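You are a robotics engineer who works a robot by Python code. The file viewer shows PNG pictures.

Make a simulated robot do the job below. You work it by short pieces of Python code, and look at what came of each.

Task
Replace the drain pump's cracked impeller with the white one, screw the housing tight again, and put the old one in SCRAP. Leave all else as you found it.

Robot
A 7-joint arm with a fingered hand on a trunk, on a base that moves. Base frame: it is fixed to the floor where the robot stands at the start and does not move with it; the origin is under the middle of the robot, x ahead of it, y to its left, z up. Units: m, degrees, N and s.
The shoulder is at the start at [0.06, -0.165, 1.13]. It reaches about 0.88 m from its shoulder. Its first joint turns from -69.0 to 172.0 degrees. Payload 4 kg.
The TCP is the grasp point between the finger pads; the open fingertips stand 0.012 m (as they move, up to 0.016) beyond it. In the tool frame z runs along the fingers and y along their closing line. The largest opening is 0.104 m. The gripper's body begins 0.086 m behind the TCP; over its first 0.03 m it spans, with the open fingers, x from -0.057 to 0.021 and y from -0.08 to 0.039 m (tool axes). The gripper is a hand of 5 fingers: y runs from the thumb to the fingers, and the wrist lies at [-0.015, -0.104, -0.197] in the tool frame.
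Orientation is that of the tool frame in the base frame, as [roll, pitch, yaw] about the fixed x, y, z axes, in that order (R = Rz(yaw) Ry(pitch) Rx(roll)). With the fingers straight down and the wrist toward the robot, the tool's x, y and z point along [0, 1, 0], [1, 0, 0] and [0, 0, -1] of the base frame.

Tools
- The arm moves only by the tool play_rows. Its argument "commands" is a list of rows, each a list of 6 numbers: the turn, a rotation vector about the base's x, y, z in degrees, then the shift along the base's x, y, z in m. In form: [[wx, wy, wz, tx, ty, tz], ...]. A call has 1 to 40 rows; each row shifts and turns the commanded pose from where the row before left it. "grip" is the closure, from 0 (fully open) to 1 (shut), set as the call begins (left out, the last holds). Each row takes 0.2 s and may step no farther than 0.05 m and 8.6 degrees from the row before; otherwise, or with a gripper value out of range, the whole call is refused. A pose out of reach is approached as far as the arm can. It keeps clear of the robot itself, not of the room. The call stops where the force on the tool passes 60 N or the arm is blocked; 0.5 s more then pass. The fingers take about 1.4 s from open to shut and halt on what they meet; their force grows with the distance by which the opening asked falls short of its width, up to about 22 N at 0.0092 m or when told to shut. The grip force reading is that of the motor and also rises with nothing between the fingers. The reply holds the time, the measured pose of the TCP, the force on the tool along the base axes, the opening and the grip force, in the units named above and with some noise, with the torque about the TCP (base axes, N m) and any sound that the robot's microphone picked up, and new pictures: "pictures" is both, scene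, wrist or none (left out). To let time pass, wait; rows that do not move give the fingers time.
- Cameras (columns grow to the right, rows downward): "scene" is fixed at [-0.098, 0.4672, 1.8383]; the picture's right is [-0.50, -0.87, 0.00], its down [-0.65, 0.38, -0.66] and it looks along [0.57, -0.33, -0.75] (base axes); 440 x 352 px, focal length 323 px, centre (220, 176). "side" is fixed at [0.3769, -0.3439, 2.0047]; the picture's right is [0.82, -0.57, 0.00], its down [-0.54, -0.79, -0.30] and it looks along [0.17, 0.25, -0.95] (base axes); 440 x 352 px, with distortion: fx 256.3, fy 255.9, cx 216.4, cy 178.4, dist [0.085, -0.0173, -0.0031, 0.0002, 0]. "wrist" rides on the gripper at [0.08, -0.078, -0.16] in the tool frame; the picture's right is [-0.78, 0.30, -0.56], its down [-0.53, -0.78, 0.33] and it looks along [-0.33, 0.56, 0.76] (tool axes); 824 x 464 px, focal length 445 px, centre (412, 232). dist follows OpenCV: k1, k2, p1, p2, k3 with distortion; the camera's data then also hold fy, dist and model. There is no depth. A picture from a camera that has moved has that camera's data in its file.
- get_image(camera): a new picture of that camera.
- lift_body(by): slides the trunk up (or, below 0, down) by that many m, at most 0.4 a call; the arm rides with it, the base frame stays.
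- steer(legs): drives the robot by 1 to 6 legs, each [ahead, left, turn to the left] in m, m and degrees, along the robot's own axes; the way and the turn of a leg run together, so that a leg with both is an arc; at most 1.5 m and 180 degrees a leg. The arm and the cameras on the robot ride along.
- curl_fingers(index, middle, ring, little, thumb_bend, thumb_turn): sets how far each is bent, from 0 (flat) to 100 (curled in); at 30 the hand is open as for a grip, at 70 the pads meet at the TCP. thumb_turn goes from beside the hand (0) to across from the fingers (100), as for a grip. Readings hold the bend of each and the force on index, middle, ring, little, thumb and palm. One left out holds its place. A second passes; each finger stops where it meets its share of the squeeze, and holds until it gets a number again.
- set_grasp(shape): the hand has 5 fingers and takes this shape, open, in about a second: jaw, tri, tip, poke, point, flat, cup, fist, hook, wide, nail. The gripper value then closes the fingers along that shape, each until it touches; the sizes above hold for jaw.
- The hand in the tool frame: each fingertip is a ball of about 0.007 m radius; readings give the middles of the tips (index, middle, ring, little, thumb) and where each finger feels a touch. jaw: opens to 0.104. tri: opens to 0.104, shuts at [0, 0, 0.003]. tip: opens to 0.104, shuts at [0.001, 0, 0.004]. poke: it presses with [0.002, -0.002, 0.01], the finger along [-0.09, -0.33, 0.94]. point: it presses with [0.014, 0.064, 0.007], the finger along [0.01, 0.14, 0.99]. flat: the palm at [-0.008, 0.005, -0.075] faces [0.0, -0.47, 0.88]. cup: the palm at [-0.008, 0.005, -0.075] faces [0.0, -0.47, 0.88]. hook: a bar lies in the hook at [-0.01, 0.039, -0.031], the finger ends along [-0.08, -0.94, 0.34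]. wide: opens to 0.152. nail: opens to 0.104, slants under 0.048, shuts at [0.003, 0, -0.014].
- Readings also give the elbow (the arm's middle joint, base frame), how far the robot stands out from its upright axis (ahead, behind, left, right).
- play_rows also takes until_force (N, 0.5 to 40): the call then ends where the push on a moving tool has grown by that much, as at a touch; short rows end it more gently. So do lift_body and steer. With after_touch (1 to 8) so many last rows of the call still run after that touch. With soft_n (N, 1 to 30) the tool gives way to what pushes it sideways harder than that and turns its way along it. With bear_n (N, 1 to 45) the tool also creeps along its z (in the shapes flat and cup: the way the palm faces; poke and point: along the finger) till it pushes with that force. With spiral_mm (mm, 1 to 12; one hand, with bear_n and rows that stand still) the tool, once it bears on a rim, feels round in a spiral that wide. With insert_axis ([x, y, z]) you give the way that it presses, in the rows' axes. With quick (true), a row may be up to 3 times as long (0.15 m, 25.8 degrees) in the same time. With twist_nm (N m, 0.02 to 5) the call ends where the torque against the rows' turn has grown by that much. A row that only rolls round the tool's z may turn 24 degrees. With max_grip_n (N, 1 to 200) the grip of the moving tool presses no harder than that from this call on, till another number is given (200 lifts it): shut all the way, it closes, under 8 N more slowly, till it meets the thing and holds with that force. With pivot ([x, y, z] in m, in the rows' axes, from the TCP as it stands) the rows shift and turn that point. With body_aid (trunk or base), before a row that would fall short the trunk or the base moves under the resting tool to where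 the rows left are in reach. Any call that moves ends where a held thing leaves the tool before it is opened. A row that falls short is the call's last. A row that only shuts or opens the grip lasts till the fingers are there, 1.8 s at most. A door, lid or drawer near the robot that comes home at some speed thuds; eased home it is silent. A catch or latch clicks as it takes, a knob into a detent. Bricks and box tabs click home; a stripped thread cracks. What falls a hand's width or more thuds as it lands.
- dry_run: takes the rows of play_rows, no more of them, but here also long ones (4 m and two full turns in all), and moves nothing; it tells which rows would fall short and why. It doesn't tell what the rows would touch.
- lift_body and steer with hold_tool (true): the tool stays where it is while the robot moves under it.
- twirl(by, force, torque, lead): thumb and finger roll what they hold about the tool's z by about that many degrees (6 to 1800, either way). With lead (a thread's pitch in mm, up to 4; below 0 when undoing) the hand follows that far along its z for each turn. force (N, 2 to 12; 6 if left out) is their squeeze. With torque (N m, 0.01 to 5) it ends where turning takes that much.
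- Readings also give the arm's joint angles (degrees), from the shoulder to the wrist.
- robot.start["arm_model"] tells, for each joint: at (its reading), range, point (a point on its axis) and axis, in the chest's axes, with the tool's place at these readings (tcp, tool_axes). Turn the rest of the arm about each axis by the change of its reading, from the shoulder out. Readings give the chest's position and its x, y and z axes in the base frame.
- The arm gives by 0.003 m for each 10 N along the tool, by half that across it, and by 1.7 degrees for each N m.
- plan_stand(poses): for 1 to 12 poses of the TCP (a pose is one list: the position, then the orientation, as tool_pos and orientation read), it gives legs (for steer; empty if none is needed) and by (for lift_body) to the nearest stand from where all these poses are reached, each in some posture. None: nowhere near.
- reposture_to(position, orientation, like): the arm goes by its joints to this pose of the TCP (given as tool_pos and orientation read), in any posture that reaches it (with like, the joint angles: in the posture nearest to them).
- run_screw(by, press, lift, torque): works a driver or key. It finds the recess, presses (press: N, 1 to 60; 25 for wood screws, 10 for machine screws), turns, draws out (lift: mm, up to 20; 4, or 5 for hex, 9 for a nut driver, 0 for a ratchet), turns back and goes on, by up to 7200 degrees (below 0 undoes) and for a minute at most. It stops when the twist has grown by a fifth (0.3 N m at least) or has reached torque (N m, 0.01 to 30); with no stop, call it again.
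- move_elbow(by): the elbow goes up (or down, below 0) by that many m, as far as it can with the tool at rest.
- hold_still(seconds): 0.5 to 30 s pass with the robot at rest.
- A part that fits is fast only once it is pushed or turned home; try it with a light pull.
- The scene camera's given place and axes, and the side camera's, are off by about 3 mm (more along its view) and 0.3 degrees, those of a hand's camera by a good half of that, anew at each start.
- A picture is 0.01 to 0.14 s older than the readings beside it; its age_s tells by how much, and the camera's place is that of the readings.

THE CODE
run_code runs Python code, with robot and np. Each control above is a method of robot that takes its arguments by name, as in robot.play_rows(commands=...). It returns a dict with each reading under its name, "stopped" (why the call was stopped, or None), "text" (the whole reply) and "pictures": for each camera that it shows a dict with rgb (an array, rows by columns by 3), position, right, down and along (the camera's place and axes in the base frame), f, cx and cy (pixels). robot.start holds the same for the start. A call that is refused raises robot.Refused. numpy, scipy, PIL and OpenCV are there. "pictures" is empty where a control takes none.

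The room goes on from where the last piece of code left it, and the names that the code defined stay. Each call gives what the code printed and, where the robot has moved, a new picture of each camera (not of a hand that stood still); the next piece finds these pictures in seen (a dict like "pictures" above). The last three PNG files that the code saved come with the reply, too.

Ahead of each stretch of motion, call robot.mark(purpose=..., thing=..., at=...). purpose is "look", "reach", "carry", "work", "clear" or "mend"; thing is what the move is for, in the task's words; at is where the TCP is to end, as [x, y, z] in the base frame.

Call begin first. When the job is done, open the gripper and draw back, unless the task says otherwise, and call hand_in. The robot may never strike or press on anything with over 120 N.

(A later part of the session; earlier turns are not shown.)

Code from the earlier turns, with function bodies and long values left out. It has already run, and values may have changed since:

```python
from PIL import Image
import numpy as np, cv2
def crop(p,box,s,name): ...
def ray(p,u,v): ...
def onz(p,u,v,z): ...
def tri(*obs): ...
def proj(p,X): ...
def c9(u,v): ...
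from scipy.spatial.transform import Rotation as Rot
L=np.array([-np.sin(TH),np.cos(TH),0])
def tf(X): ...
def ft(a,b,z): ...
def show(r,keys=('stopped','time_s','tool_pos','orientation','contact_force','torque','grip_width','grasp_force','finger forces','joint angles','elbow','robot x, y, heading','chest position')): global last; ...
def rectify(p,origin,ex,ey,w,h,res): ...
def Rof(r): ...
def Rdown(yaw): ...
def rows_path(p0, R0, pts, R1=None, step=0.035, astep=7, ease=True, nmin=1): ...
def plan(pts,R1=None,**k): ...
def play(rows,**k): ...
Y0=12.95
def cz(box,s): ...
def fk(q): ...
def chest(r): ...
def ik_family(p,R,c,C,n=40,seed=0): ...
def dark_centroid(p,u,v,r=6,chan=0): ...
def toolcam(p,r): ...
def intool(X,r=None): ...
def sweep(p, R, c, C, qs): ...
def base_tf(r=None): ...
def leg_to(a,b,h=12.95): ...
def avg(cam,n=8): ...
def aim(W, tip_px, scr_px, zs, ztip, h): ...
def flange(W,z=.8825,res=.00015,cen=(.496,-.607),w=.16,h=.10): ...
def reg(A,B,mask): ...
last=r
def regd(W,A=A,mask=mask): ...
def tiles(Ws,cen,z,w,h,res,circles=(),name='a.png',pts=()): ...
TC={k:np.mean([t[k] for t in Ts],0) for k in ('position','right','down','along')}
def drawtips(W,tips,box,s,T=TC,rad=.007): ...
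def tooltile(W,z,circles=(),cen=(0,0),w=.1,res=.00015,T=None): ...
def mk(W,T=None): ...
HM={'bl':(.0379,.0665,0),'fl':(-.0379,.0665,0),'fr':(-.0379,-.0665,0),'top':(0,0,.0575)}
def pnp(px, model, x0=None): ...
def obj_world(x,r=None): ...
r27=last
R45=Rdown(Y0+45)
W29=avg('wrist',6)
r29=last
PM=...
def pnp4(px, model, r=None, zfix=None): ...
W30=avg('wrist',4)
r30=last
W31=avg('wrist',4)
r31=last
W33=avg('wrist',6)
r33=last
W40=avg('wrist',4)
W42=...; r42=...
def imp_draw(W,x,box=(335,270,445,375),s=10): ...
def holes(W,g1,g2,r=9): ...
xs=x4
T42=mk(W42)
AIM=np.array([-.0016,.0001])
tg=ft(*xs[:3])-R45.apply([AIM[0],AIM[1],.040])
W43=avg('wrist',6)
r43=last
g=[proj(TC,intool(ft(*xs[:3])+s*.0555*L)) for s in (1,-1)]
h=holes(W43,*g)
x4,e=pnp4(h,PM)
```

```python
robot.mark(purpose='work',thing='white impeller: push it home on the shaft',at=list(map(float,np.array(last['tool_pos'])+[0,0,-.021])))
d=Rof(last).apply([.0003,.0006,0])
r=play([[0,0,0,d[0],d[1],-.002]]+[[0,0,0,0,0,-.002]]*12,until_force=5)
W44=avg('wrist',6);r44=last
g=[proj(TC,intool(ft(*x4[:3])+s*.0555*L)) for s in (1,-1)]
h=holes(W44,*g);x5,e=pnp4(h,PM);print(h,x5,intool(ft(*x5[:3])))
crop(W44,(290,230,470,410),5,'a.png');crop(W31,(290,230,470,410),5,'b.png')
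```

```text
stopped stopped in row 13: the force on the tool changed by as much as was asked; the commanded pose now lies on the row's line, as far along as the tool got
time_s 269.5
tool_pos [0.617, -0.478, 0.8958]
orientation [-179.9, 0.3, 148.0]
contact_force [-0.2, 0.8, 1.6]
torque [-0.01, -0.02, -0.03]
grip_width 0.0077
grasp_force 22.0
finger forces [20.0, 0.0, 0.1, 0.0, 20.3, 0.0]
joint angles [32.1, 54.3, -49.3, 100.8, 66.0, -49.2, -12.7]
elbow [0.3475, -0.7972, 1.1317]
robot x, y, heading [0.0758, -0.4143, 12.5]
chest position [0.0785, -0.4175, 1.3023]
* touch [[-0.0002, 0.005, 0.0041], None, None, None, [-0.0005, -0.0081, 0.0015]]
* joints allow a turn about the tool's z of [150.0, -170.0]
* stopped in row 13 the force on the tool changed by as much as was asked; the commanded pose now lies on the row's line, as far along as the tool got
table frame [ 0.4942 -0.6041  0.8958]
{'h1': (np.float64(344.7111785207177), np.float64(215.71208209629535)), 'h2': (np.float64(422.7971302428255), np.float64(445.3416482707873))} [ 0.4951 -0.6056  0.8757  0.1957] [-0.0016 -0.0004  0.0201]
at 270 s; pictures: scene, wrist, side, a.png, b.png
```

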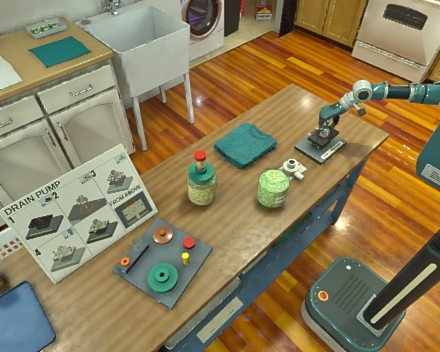

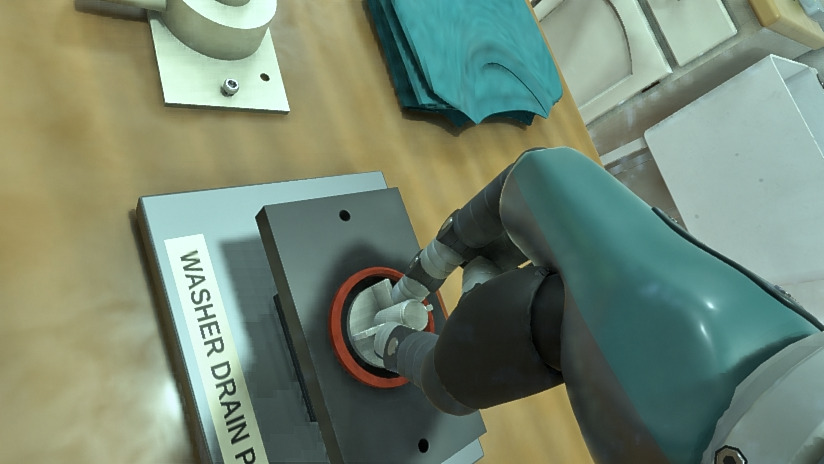

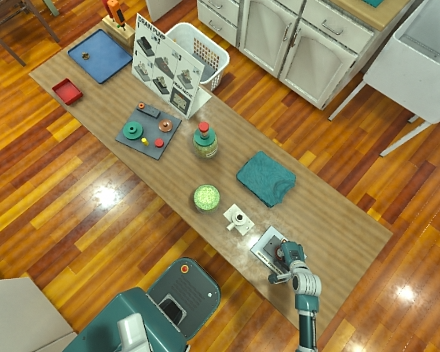

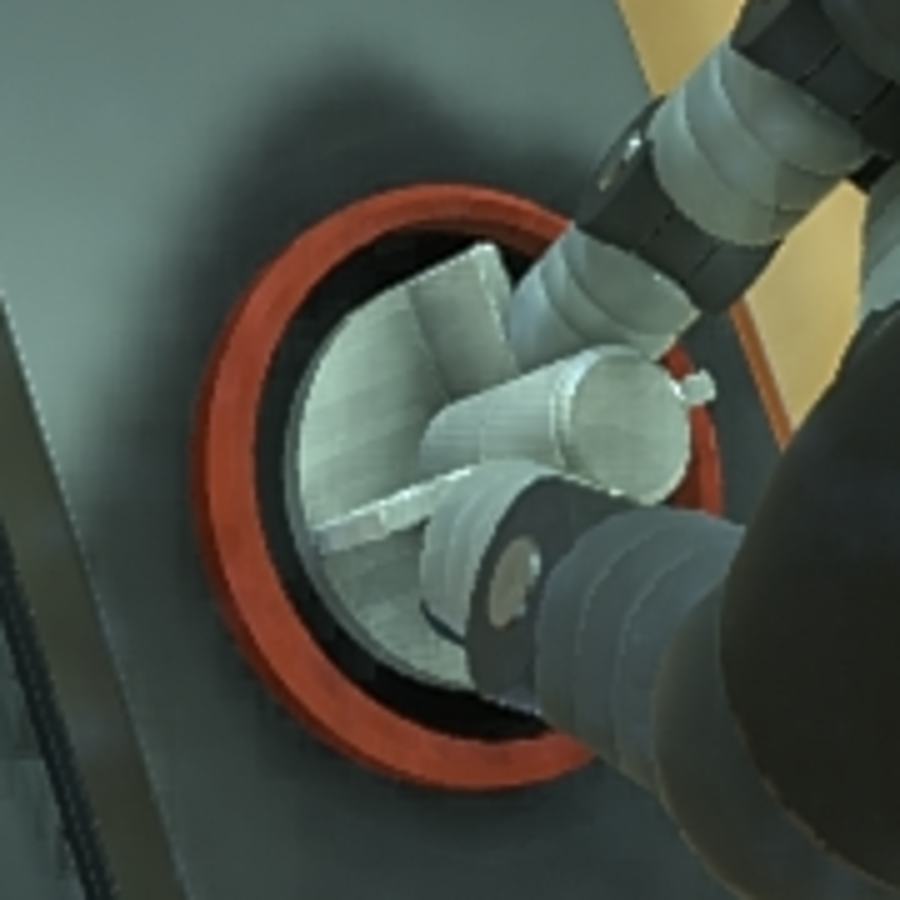

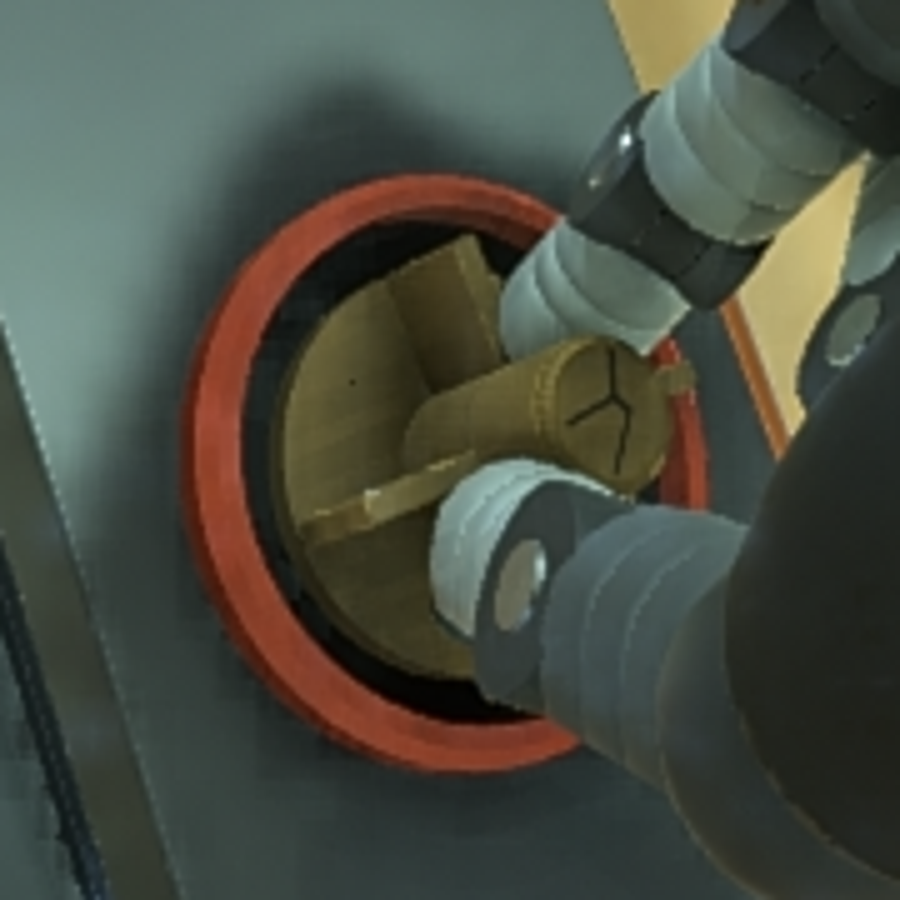

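```python
r=play([[0,0,0,0,0,-.001]]*9,until_force=13);print(r['text'])
W45=avg('wrist',6);r45=last
g=[proj(TC,intool(ft(*x4[:3])+s*.0555*L)) for s in (1,-1)]
h=holes(W45,*g);x5,e=pnp4(h,PM);print(h,x5,intool(ft(*x5[:3])))
crop(W45,(290,230,470,410),5,'a.png')
```

```text
stopped None
time_s 271.5
tool_pos [0.6172, -0.4775, 0.8965]
orientation [179.8, 0.4, 148.0]
contact_force [-3.1, -2.1, 14.4]
torque [-0.02, 0.01, 0.0]
grip_width 0.0077
grasp_force 22.3
finger forces [20.9, 0.0, 0.0, 0.0, 23.5, 0.0]
joint angles [32.0, 54.0, -49.3, 100.4, 65.8, -48.8, -12.9]
elbow [0.3448, -0.7942, 1.1318]
robot x, y, heading [0.0758, -0.4143, 12.5]
chest position [0.0771, -0.4183, 1.3022]
* touch [[0.0006, 0.0046, 0.0043], None, None, None, [-0.0004, -0.0092, 0.0014]]
* joints allow a turn about the tool's z of [120.0, -170.0]
table frame [ 0.4945 -0.6037  0.8965]
time_s: 271.5
tool_pos: [0.6172, -0.4775, 0.8965]
orientation: [179.8, 0.4, 148.0]
contact_force: [-3.1, -2.1, 14.4]
torque: [-0.02, 0.01, 0.0]
grip_width: 0.0077
grasp_force: 22.3
shape: tip
bend: [69.0, 100.0, 100.0, 100.0, 65.0, 100.0]
finger forces: [20.9, 0.0, 0.0, 0.0, 23.5, 0.0]
fingertips: [[0.0017, 0.0075, 0.0038], [-0.0073, -0.0023, -0.0591], [-0.0248, -0.0041, -0.0656], [-0.0374, -0.0069, -0.0703], [-0.0002, -0.0128, 0.0017]]
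touch: [[0.0006, 0.0046, 0.0043], -, -, -, [-0.0004, -0.0092, 0.0014]]
joint angles: [32.0, 54.0, -49.3, 100.4, 65.8, -48.8, -12.9]
elbow: [0.3448, -0.7942, 1.1318]
joints allow a turn about the tool's z of: [120.0, -170.0]
trunk travel left (down, up): [-0.797, 0.113]
robot x, y, heading: [0.0758, -0.4143, 12.5]
stands out: [0.575, 0.24, 0.24, 0.514]
chest position: [0.0771, -0.4183, 1.3022]
chest axes: [[0.9768, 0.2142, 0.0001], [-0.2142, 0.9768, 0.0028], [0.0005, -0.0028, 1.0]]
{'h1': (np.float64(345.32855737301685), np.float64(215.53554298364284)), 'h2': (np.float64(423.71346221031786), np.float64(446.33521602422263))} [ 0.4953 -0.6053  0.8774  0.0682] [-0.0016 -0.0007  0.0191]
at 272 s; pictures: scene, wrist, side, a.png
```

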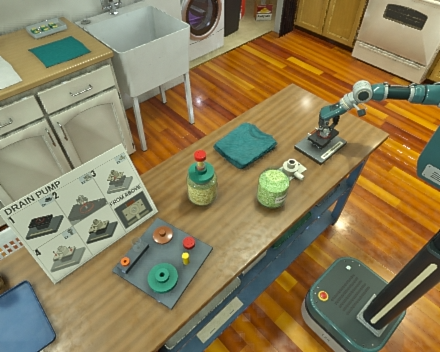

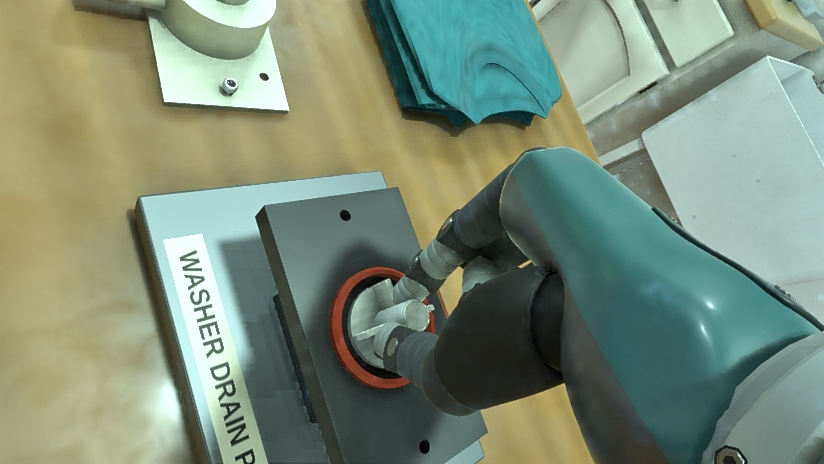

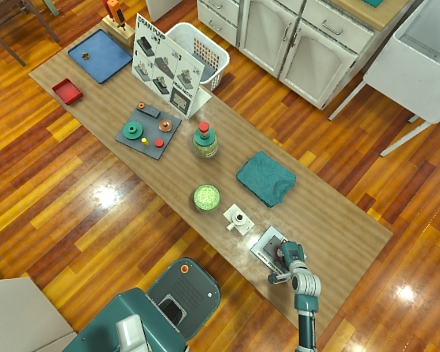

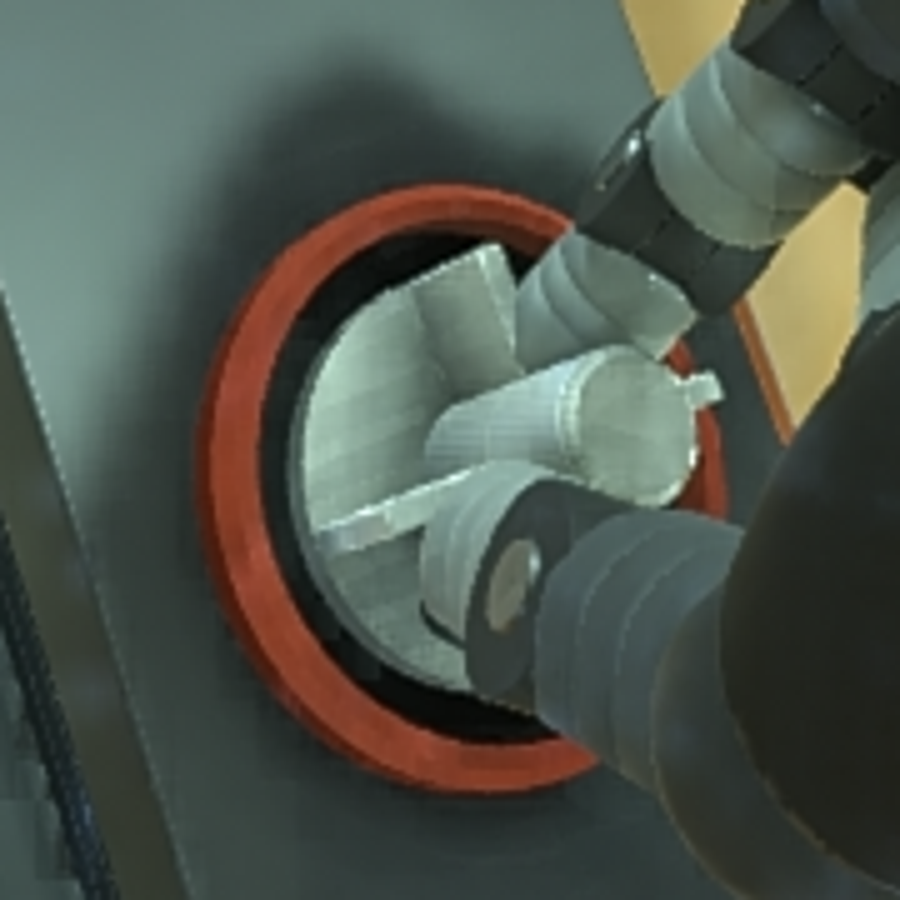

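```python
def platetile(W,r_,g,z,w=.07,res=.00012,circles=(.0187,.007)):
    h=holes(W,*g);x,e=pnp4(h,PM,r_)
    Rt=Rof(r_);T=mk(W);T['position']=np.array(r_['tool_pos'])+Rt.apply(TC['position'])
    for k in ('right','down','along'): T[k]=Rt.apply(TC[k])
    return tiles([T],x[:2],x[2]+z,w,w,res,circles,None)
sets=((W30,r30,((343,212),(421,441))),(W31,r31,((342,214),(421,442))),(W45,r45,((345,215),(423,446))))
Image.fromarray(np.vstack([np.hstack([platetile(*s,z,w=.06) for s in sets]) for z in (.0035,.015,.027)])).save('a.png')
```

```text
at 272 s; pictures: a.png
```

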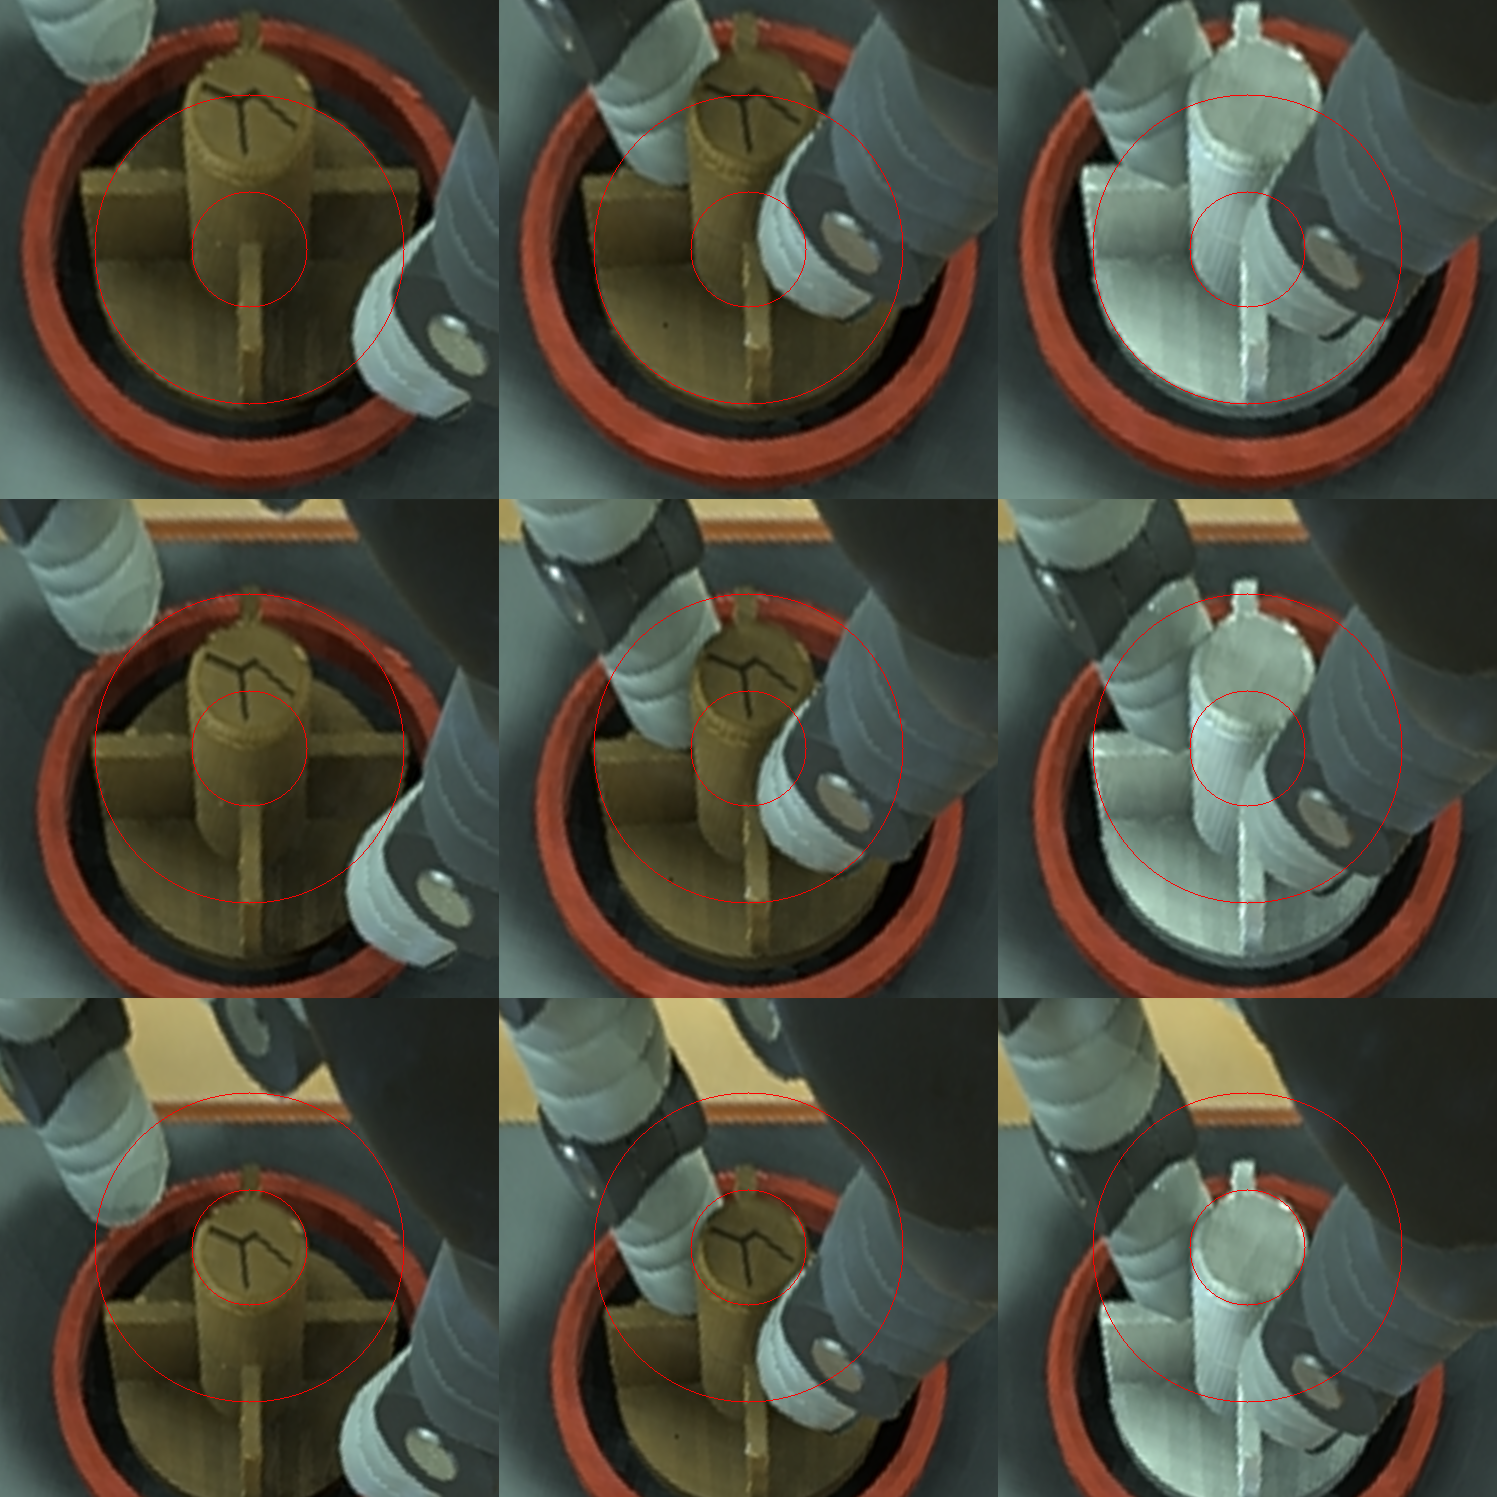

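```python
r=play([[0,0,0,0,0,.003]]*3+[[0]*6]*2)
W46=avg('wrist',4);r46=last
r=play([[0,0,0,0,0,.0007]]*3+[[0]*6]*2)
W47=avg('wrist',4);r47=last
for W,r_ in ((W46,r46),(W47,r47)):
    h=holes(W,(345,215),(422,445));x5,e=pnp4(h,PM,r_);print(intool(ft(*x5[:3]),r_))
sets=((W31,r31,((342,214),(421,442))),(W46,r46,((345,215),(423,446))),(W47,r47,((343,216),(421,445))))
Image.fromarray(np.vstack([np.hstack([platetile(*s,z,w=.06) for s in sets]) for z in (.0035,.027)])).save('a.png')
```

```text
stopped None
time_s 272.6
tool_pos [0.617, -0.4776, 0.8968]
orientation [-179.8, 0.2, 148.0]
contact_force [0.0, 0.1, 1.6]
torque [0.03, -0.01, -0.02]
grip_width 0.0087
grasp_force 21.7
finger forces [20.6, 0.0, 0.0, 0.0, 20.4, 0.0]
joint angles [32.1, 54.3, -49.2, 101.0, 65.7, -49.4, -12.4]
elbow [0.3486, -0.7976, 1.1308]
robot x, y, heading [0.0759, -0.4142, 12.5]
chest position [0.0794, -0.4189, 1.3031]
* mean force [-0.56, 0.15, 1.07]
* touch [[0.0008, 0.0053, 0.003], None, None, None, [0.0004, -0.009, 0.0025]]
* joints allow a turn about the tool's z of [150.0, -170.0]
table frame [ 0.4943 -0.6037  0.8968]
stopped None
time_s 273.7
tool_pos [0.6178, -0.4784, 0.8974]
orientation [-179.8, 0.2, 148.0]
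contact_force [0.0, 1.1, -0.1]
torque [-0.02, 0.02, 0.0]
grip_width 0.0087
grasp_force 22.0
finger forces [20.4, 0.1, 0.0, 0.1, 20.2, 0.0]
joint angles [32.2, 54.5, -49.1, 101.3, 65.8, -49.5, -12.3]
elbow [0.3476, -0.7987, 1.1325]
robot x, y, heading [0.0758, -0.4143, 12.5]
chest position [0.0795, -0.4189, 1.3032]
* mean force [0.56, 0.18, -0.28]
* touch [[0.0002, 0.0049, 0.0031], None, None, None, [0.0006, -0.0092, 0.0023]]
* joints allow a turn about the tool's z of [150.0, -170.0]
table frame [ 0.4949 -0.6047  0.8974]
[-0.0018 -0.0005  0.0203]
[-0.0021 -0.0002  0.0218]
at 274 s; pictures: scene, wrist, side, a.png
```

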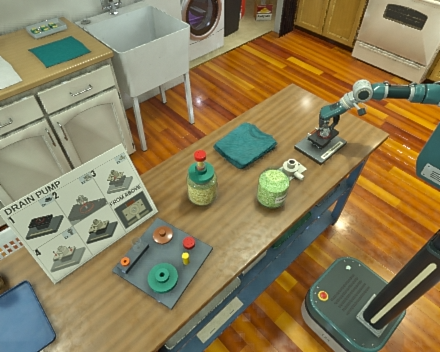

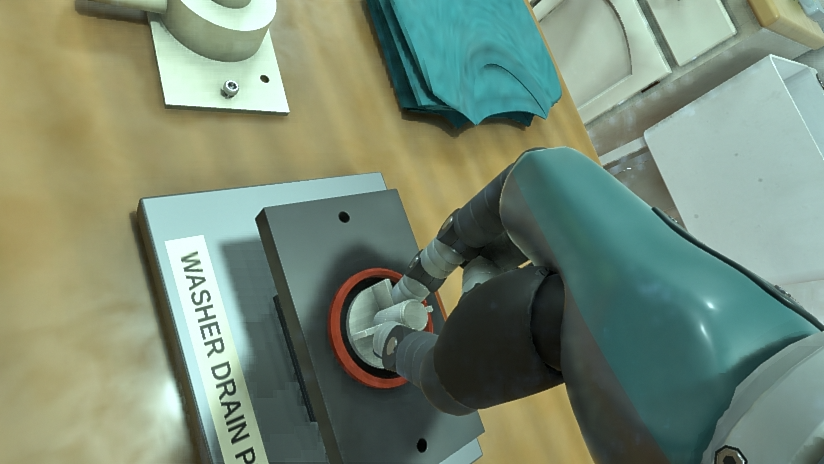

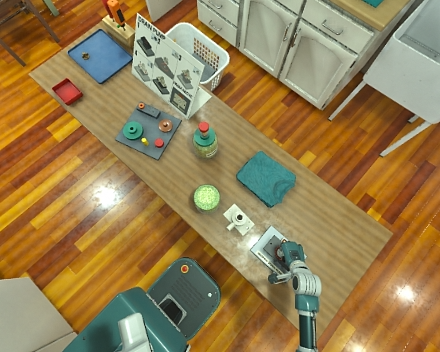

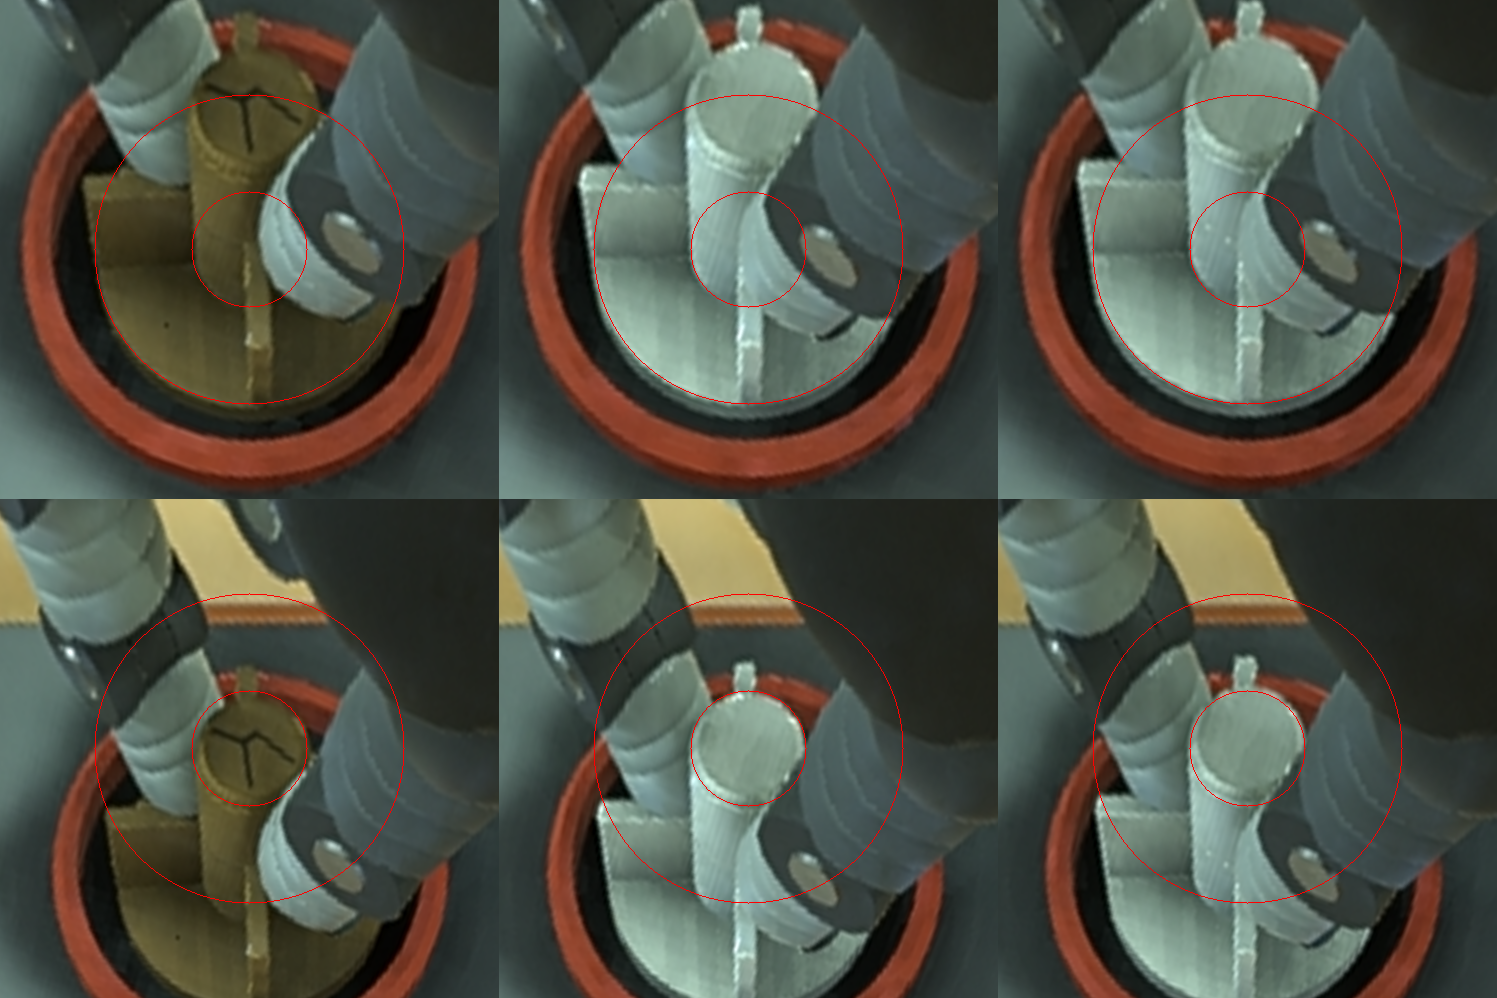

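```python
d=Rof(last).apply([-.0005,0,0])
r=play([[0,0,0,d[0],d[1],-.002]]+[[0,0,0,0,0,-.002]]*10,until_force=27);print(r['text'])
W48=avg('wrist',4);r48=last
h=holes(W48,(345,215),(422,445));x5,e=pnp4(h,PM,r48);print(intool(ft(*x5[:3]),r48))
sets=((W31,r31,((342,214),(421,442))),(W46,r46,((345,215),(423,446))),(W48,r48,((345,215),(423,446))))
Image.fromarray(np.vstack([np.hstack([platetile(*s,z,w=.06) for s in sets]) for z in (.0035,.027)])).save('a.png')
```

```text
stopped None
time_s 276.1
tool_pos [0.616, -0.4774, 0.8891]
orientation [179.8, 0.4, 147.9]
contact_force [-3.7, -4.2, 25.6]
torque [-0.24, 0.26, 0.0]
grip_width 0.0102
grasp_force 22.6
finger forces [21.9, 0.1, 0.1, 0.0, 42.9, 0.1]
joint angles [31.8, 53.3, -49.4, 99.3, 65.5, -48.5, -13.4]
elbow [0.3494, -0.7931, 1.126]
robot x, y, heading [0.0758, -0.4143, 12.5]
chest position [0.0751, -0.4185, 1.302]
* touch [[0.0016, 0.0042, 0.0014], None, None, None, [0.0023, -0.0129, 0.005]]
* joints allow a turn about the tool's z of [160.0, -160.0]
table frame [ 0.4933 -0.6033  0.8891]
time_s: 276.1
tool_pos: [0.616, -0.4774, 0.8891]
orientation: [179.8, 0.4, 147.9]
contact_force: [-3.7, -4.2, 25.6]
torque: [-0.24, 0.26, 0.0]
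grip_width: 0.0102
grasp_force: 22.6
shape: tip
bend: [71.0, 100.0, 100.0, 100.0, 63.0, 100.0]
finger forces: [21.9, 0.1, 0.1, 0.0, 42.9, 0.1]
fingertips: [[0.0023, 0.0055, 0.0019], [-0.0073, -0.0023, -0.0591], [-0.0248, -0.0041, -0.0656], [-0.0374, -0.0069, -0.0703], [0.0008, -0.0142, 0.002]]
touch: [[0.0016, 0.0042, 0.0014], -, -, -, [0.0023, -0.0129, 0.005]]
joint angles: [31.8, 53.3, -49.4, 99.3, 65.5, -48.5, -13.4]
elbow: [0.3494, -0.7931, 1.126]
joints allow a turn about the tool's z of: [160.0, -160.0]
trunk travel left (down, up): [-0.797, 0.113]
robot x, y, heading: [0.0758, -0.4143, 12.5]
stands out: [0.575, 0.24, 0.24, 0.511]
chest position: [0.0751, -0.4185, 1.302]
chest axes: [[0.9768, 0.2141, 0.0016], [-0.2141, 0.9768, 0.0026], [-0.001, -0.0029, 1.0]]
[-0.0019 -0.0016  0.0133]
at 276 s; pictures: scene, wrist, side, a.png
```

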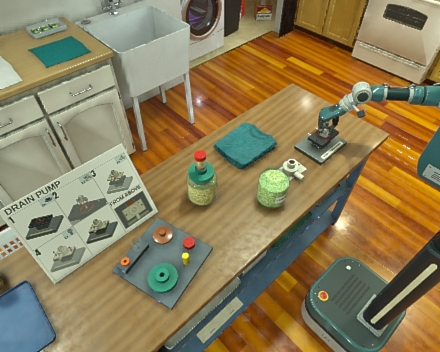

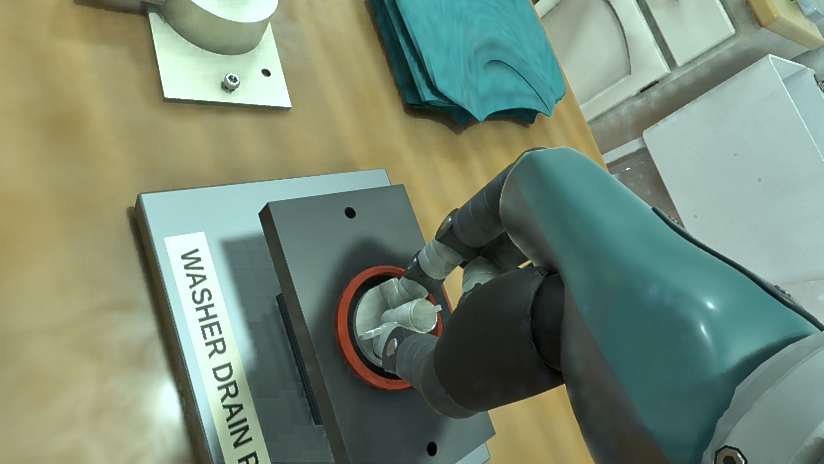

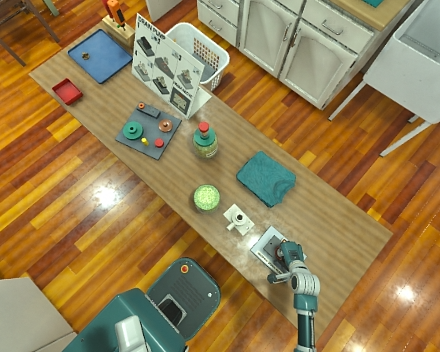

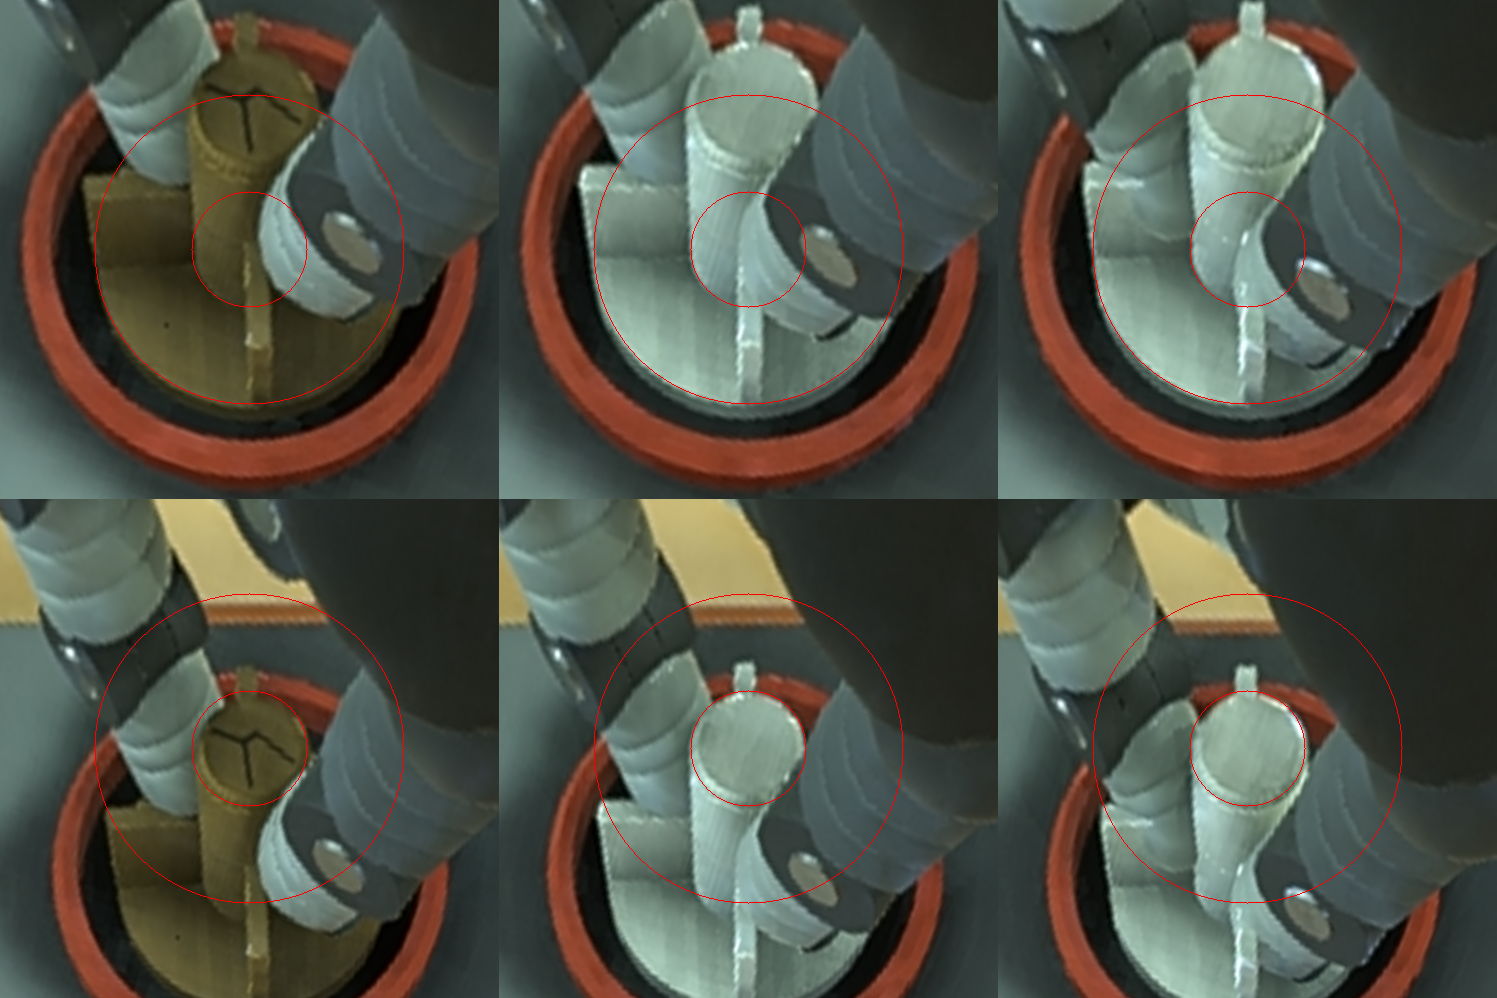

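```python
robot.mark(purpose='clear',thing='white impeller',at=list(map(float,ft(.494,-.604,.96))))
r=play([[0,0,0,0,0,.004]]*3+[[0,0,0,0,0,.003],[0]*6])
r=play([[0]*6],grip=0.64)
W49=avg('wrist',4);r49=last
crop(W49,(290,230,470,410),5,'a.png')
# housing on the table, from the pictures taken since
for W,r_,px in ((W42,r42,dict(fl=(140.5,31),fr=(169.5,183),br=(270,179))),(W43,r43,dict(fr=(160,122),br=(279,126))),(W29,r29,dict(fr=(158,127),br=(274,130)))):
    print([tf(onz(W,*p,.8055)) for p in px.values()])
c4=cz((170,190),3)
x,e=pnp(dict(bl=c4(323,43),fl=c4(42,415),fr=c4(771,824),top=c4(699,346)),HM);print(x,e,obj_world(x,r27))
```

```text
stopped None
time_s 277.2
tool_pos [0.6164, -0.4767, 0.8911]
orientation [-179.9, 0.0, 148.1]
contact_force [-1.2, 2.6, 0.4]
torque [0.0, -0.01, 0.02]
grip_width 0.0103
grasp_force 21.8
finger forces [23.3, 0.0, 0.0, 0.0, 21.7, 0.0]
joint angles [31.7, 54.0, -49.3, 100.2, 65.7, -48.8, -13.1]
elbow [0.3477, -0.7955, 1.1267]
robot x, y, heading [0.0759, -0.4142, 12.5]
chest position [0.0797, -0.4166, 1.3023]
* touch [[0.0022, 0.0041, 0.0024], None, None, None, [-0.0002, -0.009, 0.0012]]
* joints allow a turn about the tool's z of [150.0, -170.0]
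table frame [ 0.4939 -0.6027  0.8911]
stopped None
time_s 278.9
tool_pos [0.6192, -0.4777, 0.8918]
orientation [180.0, 0.2, 148.1]
contact_force [2.1, 4.4, 1.4]
torque [-0.03, 0.0, -0.04]
grip_width 0.0389
grasp_force 0.1
finger forces [0.0, 0.0, 0.0, 0.0, 4.6, 0.0]
joint angles [31.8, 54.0, -49.2, 100.3, 65.7, -48.8, -13.0]
elbow [0.3485, -0.7973, 1.1279]
robot x, y, heading [0.0758, -0.4143, 12.5]
chest position [0.0801, -0.4164, 1.3025]
* mean force [0.32, 1.57, 0.99]
* touch [None, None, None, None, [0.0047, -0.0268, 0.0109]]
* joints allow a turn about the tool's z of [150.0, -170.0]
table frame [ 0.4964 -0.6043  0.8918]
[array([ 0.4605, -0.3106,  0.8055]), array([ 0.4498, -0.4439,  0.8055]), array([ 0.5263, -0.4495,  0.8055])]
[array([ 0.4488, -0.4472,  0.8055]), array([ 0.5243, -0.4516,  0.8055])]
[array([ 0.4487, -0.4433,  0.8055]), array([ 0.5251, -0.4474,  0.8055])]
[ 0.0012  0.0007  0.0487 -1.1666 -4.6942  4.0514] 0.31 (array([ 0.4917, -0.3802,  0.8054]), array([-0.793 , -1.1271, -4.1452]))
at 279 s; pictures: scene, wrist, side, a.png
```

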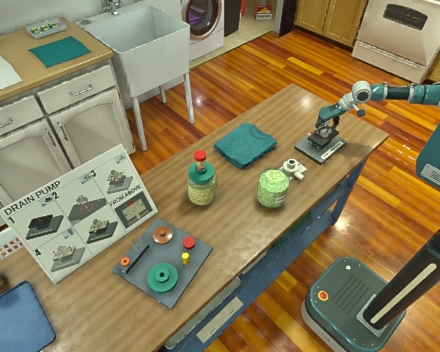

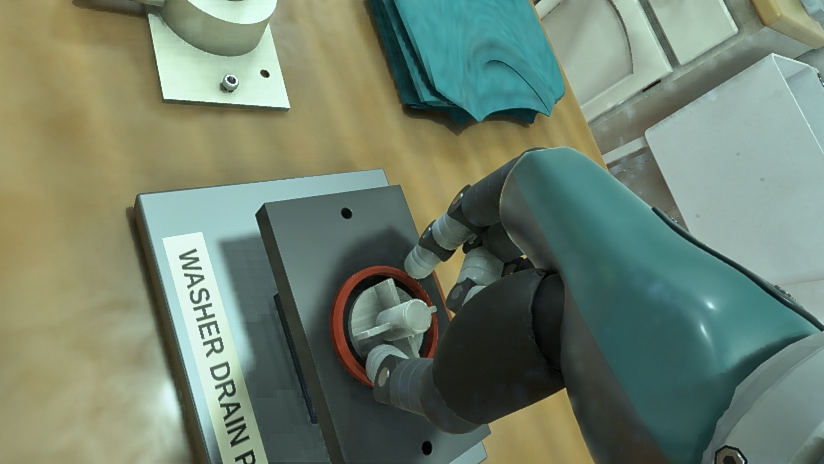

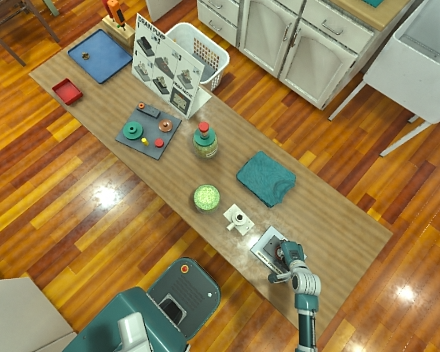

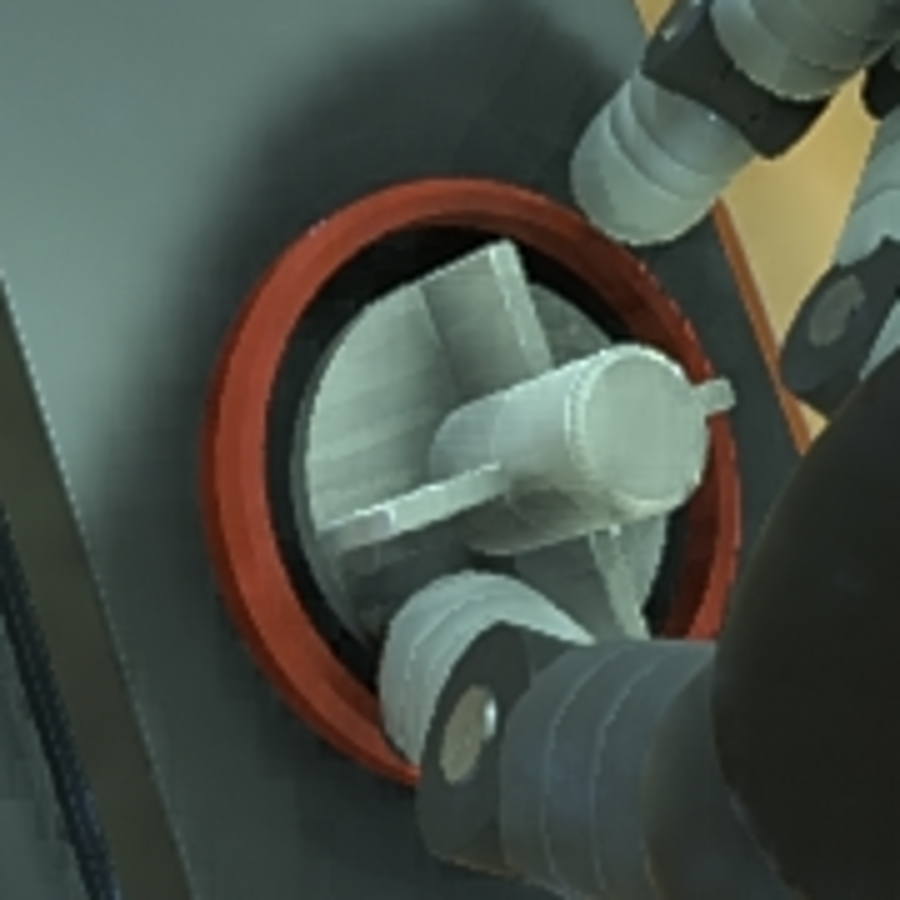

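```python
RH=Rdown(Y0+45-4.3)
HG2=ft(.492,-.380,.8055+.026)
p0=np.array(last['tool_pos'])
robot.mark(purpose='reach',thing='pump housing',at=list(map(float,HG2)))
r=play(plan([p0+[0,0,.07],ft(.492,-.40,.955),HG2+[0,0,.055]],RH,step=.03))
r=robot.set_grasp(shape='tri');show(r);print(r['fingertips'])
W50=avg('wrist',6);r50=last
```

```text
stopped None
time_s 282.0
tool_pos [0.5625, -0.2592, 0.8861]
orientation [-179.9, -0.1, 143.5]
contact_force [0.6, -0.3, 0.4]
torque [-0.02, 0.0, 0.01]
grip_width 0.0361
grasp_force 0.1
finger forces [0.0, 0.1, 0.0, 0.1, 0.0, 0.0]
joint angles [37.2, 25.3, -60.0, 99.6, 32.9, -62.1, 19.2]
elbow [0.3932, -0.6476, 1.053]
robot x, y, heading [0.0758, -0.4143, 12.5]
chest position [0.0794, -0.416, 1.3022]
* joints allow a turn about the tool's z of [100.0, -180.0]
table frame [ 0.4901 -0.3787  0.8861]
stopped None
time_s 282.9
tool_pos [0.5624, -0.2594, 0.8862]
orientation [-179.9, -0.1, 143.5]
contact_force [-0.6, 0.2, 0.3]
torque [0.01, 0.02, -0.05]
grip_width 0.0976
grasp_force 0.1
finger forces [0.1, 0.0, 0.0, 0.0, 0.0, 0.0]
joint angles [37.2, 25.4, -59.9, 99.6, 32.9, -62.1, 19.2]
elbow [0.3932, -0.6476, 1.053]
robot x, y, heading [0.0758, -0.4143, 12.5]
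chest position [0.0794, -0.416, 1.3022]
table frame [ 0.49   -0.3788  0.8862]
[[0.008, 0.0582, 0.0027], [-0.0087, 0.052, 0.0041], [-0.0252, -0.0068, -0.0546], [-0.0361, -0.0074, -0.0622], [-0.0005, -0.059, 0.0019]]
at 284 s; pictures: scene, wrist, side
```

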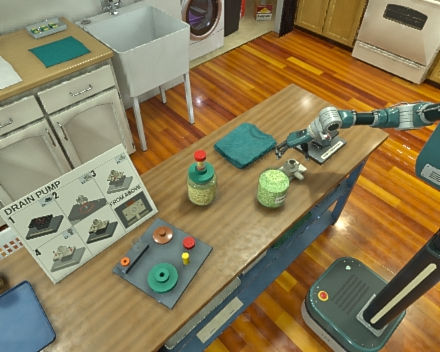

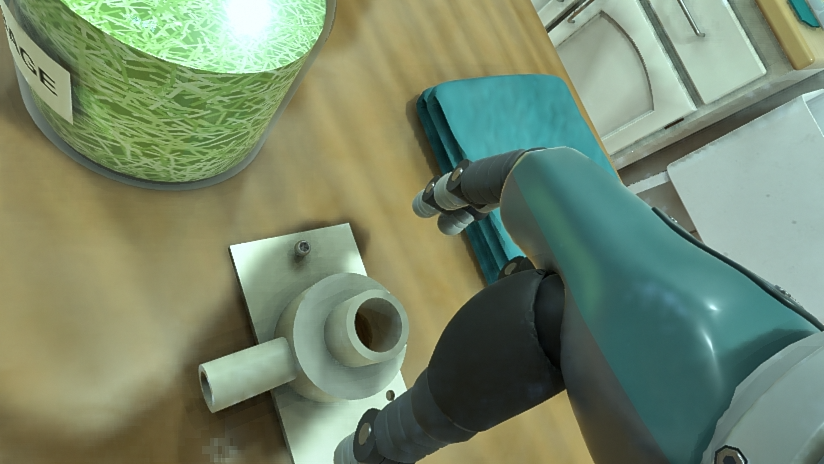

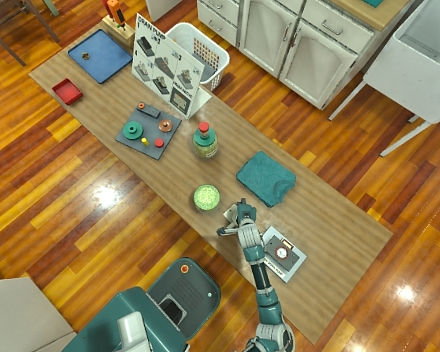

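```python
HM['pin']=(.0261,-.0420,0);HM['br']=(.0379,-.0665,0)
crop(W50,(220,210,420,420),5,'a.png')
px=dict(fl=(230.7,245.2),bl=(348.7,223.2),top=(379.3,324.8),pin=(390.2,395.5))
x4h,e=pnp4(px,HM);print(x4h,e,intool(ft(*x4h[:3])))
zt=intool(ft(*x4h[:3]))[2]
Image.fromarray(np.hstack([tooltile(W50,zt-z,(.0125,.017,.032),intool(ft(*x4h[:3]))[:2],w=.1,res=.00015) for z in (.0315,.0575)])).save('b.png')
```

```text
[ 0.4919 -0.3793  0.8052 -4.4613] 0.76 [-0.0018  0.0013  0.081 ]
at 284 s; pictures: a.png, b.png
```

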